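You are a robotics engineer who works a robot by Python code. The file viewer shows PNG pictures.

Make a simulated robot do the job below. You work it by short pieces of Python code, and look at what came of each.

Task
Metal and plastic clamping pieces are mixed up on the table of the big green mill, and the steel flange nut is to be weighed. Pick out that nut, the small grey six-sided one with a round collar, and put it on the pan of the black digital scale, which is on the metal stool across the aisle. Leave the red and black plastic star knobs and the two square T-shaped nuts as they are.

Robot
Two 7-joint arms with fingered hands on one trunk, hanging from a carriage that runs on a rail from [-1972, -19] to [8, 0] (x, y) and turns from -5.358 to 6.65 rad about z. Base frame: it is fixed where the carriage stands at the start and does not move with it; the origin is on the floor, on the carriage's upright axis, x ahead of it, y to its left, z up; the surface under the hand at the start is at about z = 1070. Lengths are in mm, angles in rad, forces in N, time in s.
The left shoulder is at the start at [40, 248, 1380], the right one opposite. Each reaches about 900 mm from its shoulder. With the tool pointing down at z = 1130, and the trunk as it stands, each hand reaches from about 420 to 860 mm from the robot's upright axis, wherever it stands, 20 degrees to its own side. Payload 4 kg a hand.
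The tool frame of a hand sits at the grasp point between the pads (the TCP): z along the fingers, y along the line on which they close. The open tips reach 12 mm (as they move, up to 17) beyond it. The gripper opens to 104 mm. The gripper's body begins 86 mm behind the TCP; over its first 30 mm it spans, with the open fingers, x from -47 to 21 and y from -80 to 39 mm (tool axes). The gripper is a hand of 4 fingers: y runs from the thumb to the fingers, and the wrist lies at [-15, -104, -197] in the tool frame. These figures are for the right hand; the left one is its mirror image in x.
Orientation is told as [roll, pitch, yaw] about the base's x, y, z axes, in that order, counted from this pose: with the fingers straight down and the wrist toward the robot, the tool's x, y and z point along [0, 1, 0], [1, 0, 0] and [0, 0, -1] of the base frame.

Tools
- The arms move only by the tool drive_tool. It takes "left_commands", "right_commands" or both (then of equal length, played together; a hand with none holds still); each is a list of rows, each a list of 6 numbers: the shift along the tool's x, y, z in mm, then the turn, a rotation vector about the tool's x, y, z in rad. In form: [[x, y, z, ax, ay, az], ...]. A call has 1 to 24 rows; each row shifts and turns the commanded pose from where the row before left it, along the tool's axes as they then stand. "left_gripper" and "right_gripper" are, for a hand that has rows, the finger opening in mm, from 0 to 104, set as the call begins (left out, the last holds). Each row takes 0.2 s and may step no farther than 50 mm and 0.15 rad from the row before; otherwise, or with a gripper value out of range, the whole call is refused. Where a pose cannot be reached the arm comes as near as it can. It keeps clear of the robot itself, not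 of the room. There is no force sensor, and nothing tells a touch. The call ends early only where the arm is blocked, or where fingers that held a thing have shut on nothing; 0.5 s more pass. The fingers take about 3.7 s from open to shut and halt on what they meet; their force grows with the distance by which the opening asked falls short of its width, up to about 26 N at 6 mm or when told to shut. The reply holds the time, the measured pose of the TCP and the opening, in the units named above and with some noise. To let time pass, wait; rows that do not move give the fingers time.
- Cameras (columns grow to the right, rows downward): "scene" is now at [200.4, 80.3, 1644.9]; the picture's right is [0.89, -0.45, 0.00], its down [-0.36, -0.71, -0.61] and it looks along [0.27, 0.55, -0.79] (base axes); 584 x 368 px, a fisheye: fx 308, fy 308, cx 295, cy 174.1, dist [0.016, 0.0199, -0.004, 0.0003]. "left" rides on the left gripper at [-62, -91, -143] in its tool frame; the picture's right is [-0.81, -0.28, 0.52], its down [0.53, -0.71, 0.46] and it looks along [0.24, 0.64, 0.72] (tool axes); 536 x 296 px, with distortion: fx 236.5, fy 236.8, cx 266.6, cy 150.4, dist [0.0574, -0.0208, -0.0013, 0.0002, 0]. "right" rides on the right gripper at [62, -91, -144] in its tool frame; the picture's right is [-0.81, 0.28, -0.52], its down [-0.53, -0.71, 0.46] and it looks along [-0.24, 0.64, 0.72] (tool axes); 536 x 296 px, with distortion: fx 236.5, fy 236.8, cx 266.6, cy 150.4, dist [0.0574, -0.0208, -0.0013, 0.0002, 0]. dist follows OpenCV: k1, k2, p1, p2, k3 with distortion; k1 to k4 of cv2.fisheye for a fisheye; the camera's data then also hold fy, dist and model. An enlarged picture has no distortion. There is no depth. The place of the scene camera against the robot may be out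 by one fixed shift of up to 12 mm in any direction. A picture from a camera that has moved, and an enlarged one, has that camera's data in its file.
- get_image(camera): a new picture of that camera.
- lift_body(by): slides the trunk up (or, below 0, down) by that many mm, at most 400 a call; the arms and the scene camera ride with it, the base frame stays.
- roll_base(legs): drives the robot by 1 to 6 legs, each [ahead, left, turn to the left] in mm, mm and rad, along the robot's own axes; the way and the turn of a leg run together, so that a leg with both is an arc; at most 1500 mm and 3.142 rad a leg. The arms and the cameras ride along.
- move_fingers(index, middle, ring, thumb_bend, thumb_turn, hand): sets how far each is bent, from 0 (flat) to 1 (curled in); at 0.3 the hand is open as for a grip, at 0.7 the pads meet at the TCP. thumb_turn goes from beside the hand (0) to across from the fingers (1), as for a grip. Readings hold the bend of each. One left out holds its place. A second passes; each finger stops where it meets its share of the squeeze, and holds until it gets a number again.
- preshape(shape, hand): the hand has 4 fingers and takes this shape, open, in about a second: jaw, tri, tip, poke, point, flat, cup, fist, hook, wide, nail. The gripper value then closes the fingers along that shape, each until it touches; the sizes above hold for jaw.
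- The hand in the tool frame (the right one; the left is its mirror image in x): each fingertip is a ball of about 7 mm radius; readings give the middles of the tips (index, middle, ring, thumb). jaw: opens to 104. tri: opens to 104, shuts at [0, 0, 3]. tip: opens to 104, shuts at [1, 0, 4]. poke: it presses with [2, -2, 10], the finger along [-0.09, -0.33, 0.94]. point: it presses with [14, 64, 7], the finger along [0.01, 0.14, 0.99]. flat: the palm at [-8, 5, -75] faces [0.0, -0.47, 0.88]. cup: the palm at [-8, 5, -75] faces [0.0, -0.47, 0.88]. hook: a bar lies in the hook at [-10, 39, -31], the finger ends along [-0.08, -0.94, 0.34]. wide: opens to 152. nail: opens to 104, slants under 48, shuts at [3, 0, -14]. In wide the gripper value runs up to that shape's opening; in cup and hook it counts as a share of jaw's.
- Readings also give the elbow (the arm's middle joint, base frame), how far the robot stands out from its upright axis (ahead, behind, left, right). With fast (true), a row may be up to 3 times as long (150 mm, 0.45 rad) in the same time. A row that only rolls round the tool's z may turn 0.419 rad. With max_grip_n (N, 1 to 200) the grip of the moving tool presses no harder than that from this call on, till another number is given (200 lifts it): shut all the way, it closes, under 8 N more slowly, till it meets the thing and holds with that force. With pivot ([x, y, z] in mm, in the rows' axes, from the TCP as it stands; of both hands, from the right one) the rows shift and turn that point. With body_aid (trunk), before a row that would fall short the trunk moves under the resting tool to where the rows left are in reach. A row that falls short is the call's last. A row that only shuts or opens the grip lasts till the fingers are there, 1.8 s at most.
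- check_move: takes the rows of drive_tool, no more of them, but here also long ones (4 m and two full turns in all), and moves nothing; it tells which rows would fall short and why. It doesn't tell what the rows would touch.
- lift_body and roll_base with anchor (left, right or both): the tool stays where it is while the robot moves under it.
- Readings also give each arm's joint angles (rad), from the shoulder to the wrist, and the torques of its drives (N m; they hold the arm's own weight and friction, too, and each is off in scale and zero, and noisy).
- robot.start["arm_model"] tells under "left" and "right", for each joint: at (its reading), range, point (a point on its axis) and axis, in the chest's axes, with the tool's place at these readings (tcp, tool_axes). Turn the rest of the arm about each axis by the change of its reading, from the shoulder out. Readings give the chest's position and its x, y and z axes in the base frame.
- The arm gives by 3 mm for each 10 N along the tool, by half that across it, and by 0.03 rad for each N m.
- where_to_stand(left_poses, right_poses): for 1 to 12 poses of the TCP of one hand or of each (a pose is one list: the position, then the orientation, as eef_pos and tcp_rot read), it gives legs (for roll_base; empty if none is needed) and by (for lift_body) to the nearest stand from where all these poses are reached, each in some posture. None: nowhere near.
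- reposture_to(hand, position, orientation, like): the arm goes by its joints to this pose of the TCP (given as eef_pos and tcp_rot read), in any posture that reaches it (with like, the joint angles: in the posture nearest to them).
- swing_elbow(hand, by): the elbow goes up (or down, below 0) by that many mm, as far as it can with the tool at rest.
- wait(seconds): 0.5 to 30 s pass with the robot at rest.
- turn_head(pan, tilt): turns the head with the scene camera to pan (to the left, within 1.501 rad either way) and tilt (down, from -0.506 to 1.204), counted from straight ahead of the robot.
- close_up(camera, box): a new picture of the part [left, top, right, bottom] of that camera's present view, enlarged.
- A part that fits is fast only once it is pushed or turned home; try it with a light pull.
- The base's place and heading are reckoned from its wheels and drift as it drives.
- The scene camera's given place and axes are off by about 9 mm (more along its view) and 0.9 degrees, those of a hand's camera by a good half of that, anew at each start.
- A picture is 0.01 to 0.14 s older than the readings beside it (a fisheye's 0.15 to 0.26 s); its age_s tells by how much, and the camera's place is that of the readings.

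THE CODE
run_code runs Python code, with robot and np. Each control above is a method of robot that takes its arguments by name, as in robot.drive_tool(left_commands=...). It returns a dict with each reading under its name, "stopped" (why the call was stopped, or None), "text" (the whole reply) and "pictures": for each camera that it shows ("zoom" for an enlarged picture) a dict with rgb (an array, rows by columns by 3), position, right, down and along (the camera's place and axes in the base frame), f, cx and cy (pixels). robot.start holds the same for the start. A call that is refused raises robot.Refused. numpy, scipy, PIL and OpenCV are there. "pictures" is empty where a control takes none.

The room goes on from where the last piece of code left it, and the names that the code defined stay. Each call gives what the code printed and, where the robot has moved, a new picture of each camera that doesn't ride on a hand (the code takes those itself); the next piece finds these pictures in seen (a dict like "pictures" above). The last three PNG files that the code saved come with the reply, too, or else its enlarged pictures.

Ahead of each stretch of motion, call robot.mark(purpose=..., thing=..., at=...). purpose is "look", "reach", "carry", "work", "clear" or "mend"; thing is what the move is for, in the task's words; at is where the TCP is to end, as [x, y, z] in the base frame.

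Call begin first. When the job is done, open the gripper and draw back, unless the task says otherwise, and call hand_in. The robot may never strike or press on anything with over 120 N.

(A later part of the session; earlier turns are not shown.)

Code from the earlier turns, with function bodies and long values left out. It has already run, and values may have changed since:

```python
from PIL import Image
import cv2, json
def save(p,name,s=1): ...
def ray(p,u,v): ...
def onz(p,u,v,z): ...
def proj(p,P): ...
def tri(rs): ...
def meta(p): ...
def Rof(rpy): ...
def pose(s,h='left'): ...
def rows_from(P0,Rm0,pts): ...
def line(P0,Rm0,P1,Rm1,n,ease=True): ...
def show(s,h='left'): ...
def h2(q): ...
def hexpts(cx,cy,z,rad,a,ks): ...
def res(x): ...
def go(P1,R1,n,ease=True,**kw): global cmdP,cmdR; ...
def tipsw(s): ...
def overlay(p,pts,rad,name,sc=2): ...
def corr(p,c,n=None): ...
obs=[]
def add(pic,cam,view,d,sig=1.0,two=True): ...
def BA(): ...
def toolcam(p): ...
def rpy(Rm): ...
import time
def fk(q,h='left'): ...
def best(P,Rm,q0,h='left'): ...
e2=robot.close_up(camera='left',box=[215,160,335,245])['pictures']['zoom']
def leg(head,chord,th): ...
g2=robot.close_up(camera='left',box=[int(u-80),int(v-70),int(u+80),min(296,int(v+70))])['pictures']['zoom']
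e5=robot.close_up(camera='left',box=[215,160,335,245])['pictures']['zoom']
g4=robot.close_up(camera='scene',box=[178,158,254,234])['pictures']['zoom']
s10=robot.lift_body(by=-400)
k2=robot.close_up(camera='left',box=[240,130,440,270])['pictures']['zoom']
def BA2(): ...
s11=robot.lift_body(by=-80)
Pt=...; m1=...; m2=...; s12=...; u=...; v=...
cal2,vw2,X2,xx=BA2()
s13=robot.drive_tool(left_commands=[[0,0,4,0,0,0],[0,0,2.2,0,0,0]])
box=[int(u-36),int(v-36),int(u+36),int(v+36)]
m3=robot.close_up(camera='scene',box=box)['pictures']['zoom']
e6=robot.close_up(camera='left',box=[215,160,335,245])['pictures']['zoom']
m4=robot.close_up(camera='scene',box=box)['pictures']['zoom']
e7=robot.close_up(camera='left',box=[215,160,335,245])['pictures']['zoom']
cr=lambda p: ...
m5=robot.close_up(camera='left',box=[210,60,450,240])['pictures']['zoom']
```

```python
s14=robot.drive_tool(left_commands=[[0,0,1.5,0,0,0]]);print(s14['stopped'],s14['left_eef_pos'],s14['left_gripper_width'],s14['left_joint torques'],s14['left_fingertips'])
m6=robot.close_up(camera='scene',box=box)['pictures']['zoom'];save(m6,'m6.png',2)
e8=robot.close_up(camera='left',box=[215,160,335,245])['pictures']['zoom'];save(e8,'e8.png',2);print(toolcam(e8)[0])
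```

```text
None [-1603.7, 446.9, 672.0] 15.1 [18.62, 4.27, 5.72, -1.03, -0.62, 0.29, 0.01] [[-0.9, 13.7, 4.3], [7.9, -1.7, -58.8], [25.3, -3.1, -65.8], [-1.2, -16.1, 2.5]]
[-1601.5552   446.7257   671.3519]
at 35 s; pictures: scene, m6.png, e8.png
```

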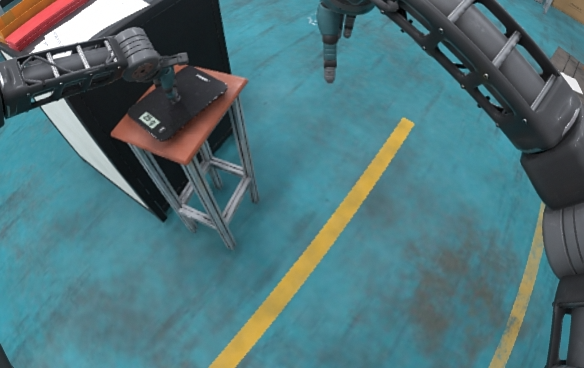

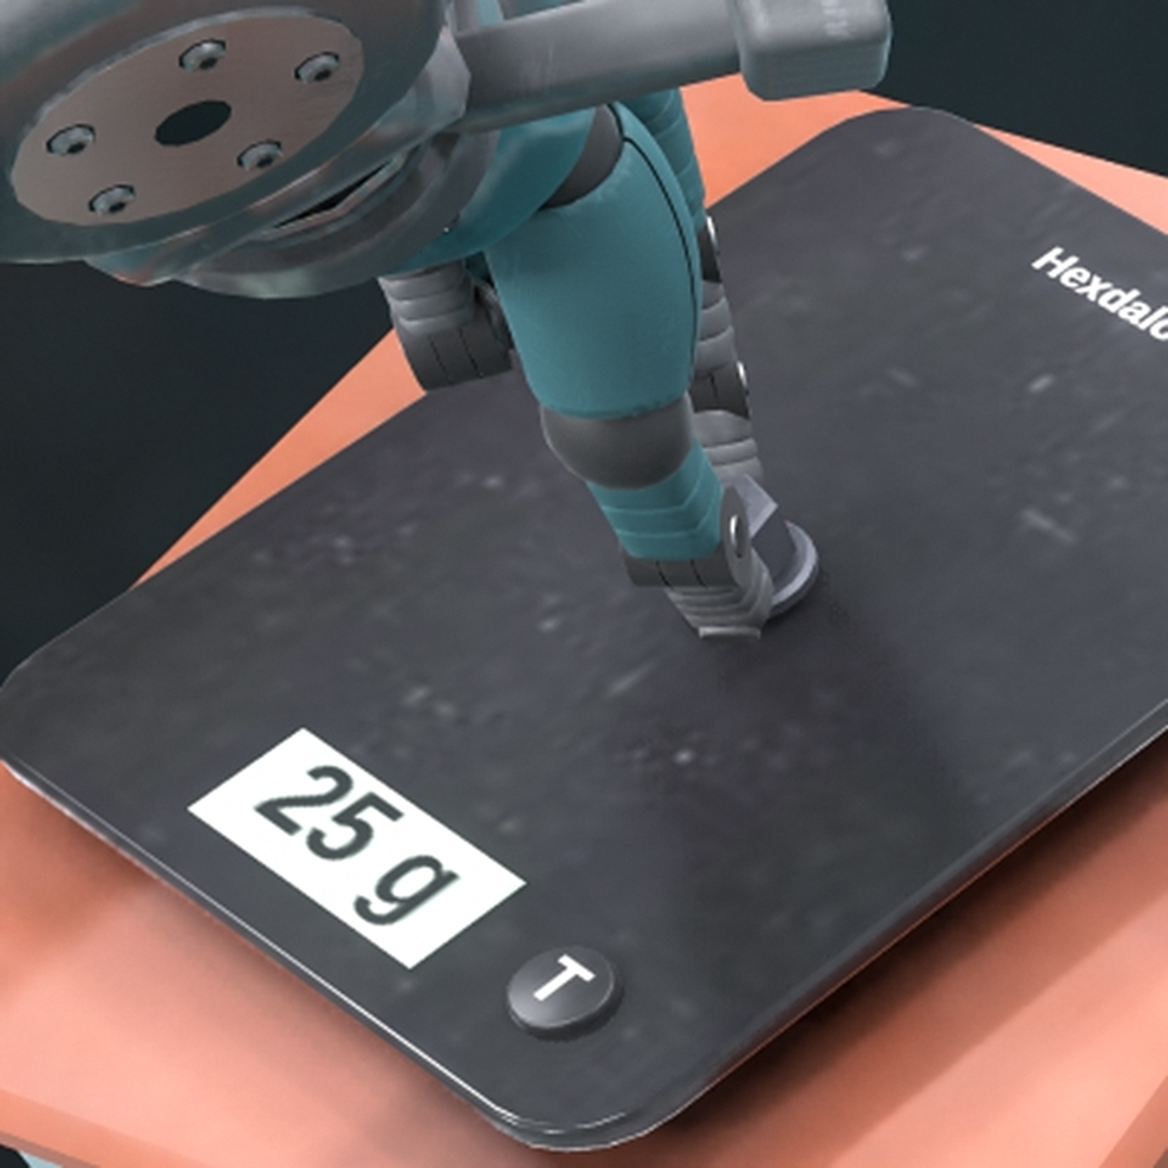

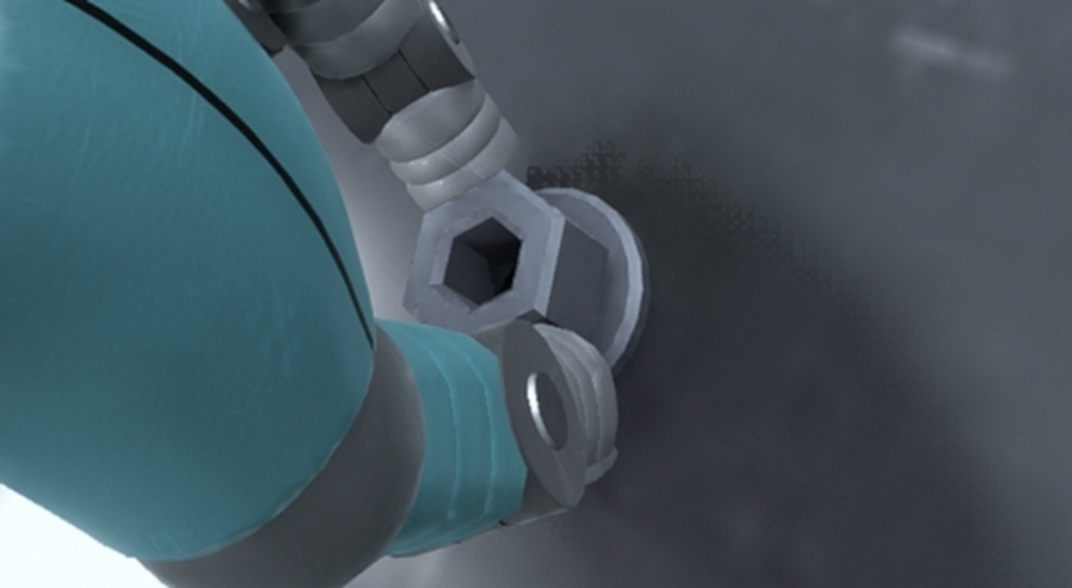

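```python
robot.mark(purpose='clear',thing='steel flange nut',at=[-1557,410,840])
s15=robot.drive_tool(left_commands=[[0]*6],left_gripper=40);print(s15['stopped'],s15['left_gripper_width'])
if s15['left_gripper_width']>32:
    s16=robot.drive_tool(left_commands=[[0,-y,-d,0,0,0] for y,d in ((0,8),(0,18),(5,30),(13,36),(18,35),(16,27),(8,14))],left_gripper=70);show(s16)
m7=robot.close_up(camera='scene',box=[int(u-45),int(v-50),int(u+55),int(v+45)])['pictures']['zoom'];save(m7,'m7.png',2)
m8=robot.close_up(camera='left',box=[220,130,400,250])['pictures']['zoom'];save(m8,'m8.png',2)
```

```text
None 41.7
stopped None
time 38.3
left_eef_pos [-1556.3, 409.0, 842.1]
left_tcp_rot [-0.004, 0.001, 2.471]
left_gripper_width 71.7
left_shape tip
left_bend [0.43, 0.93, 0.95, 0.43, 1.0]
left_fingertips [[0.5, 41.8, 4.6], [8.4, -3.4, -48.1], [24.9, -6.6, -55.8], [1.0, -43.4, 2.9]]
left_joint angles [-0.695, 2.347, 0.693, 1.566, 1.574, -1.079, 1.107]
left_elbow [-1469.4, -17.5, 1069.8]
robot x, y, heading [-953.8, -8.4, 2.017]
chest position [-954.5, -9.4, 900.5]
stands out [714.0, 94.0, 548.0, 358.0]
head pan, tilt [0.199, 1.0]
at 38 s; pictures: scene, m7.png, m8.png
```

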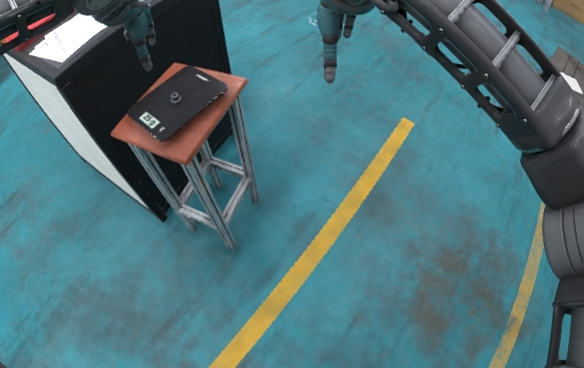

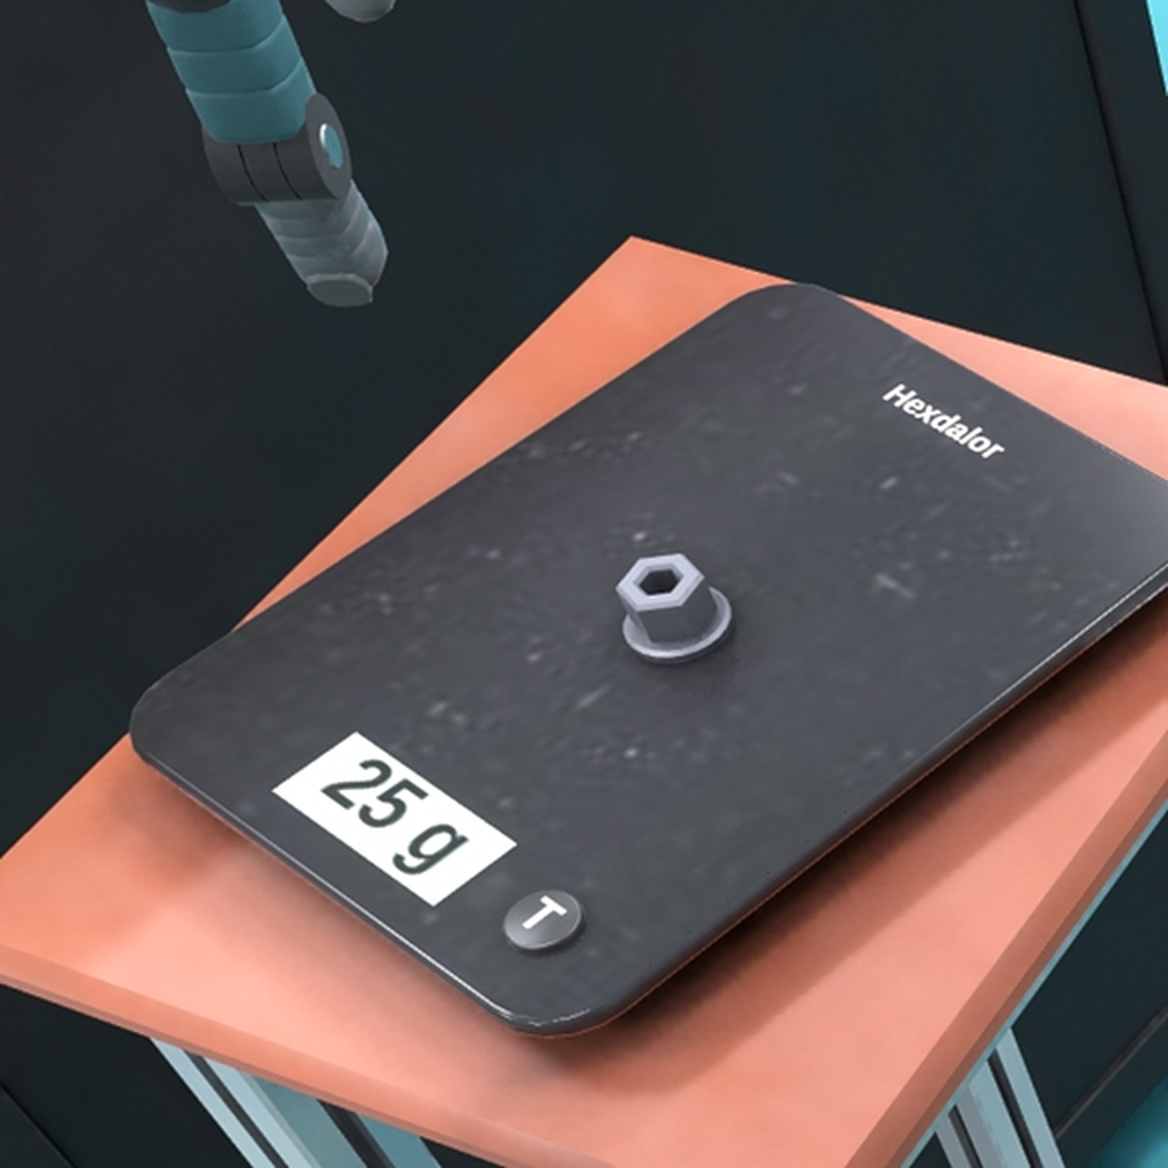

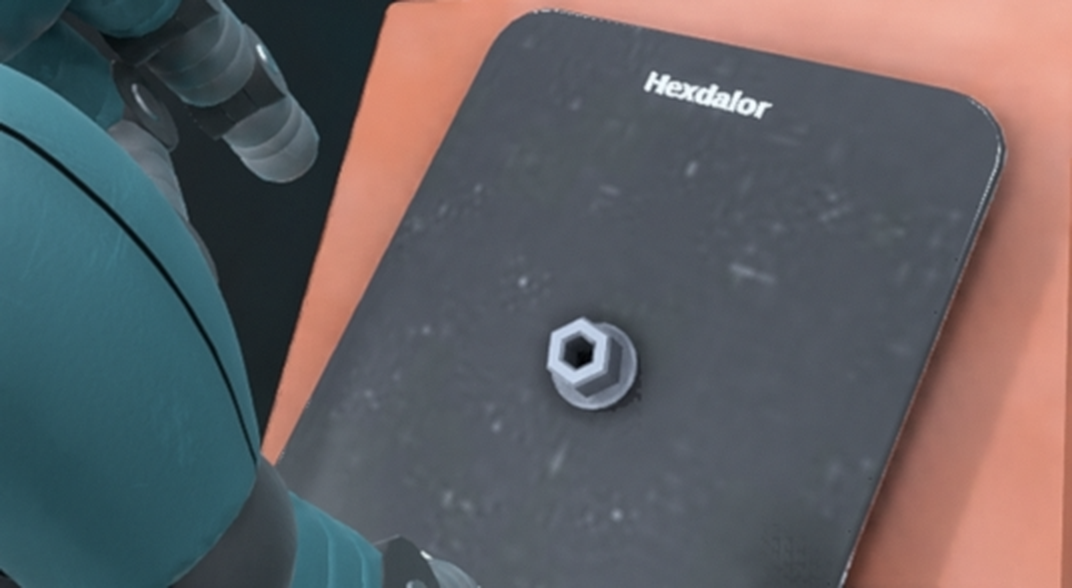

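Request:
hand_in()

```text
Handed in.
```

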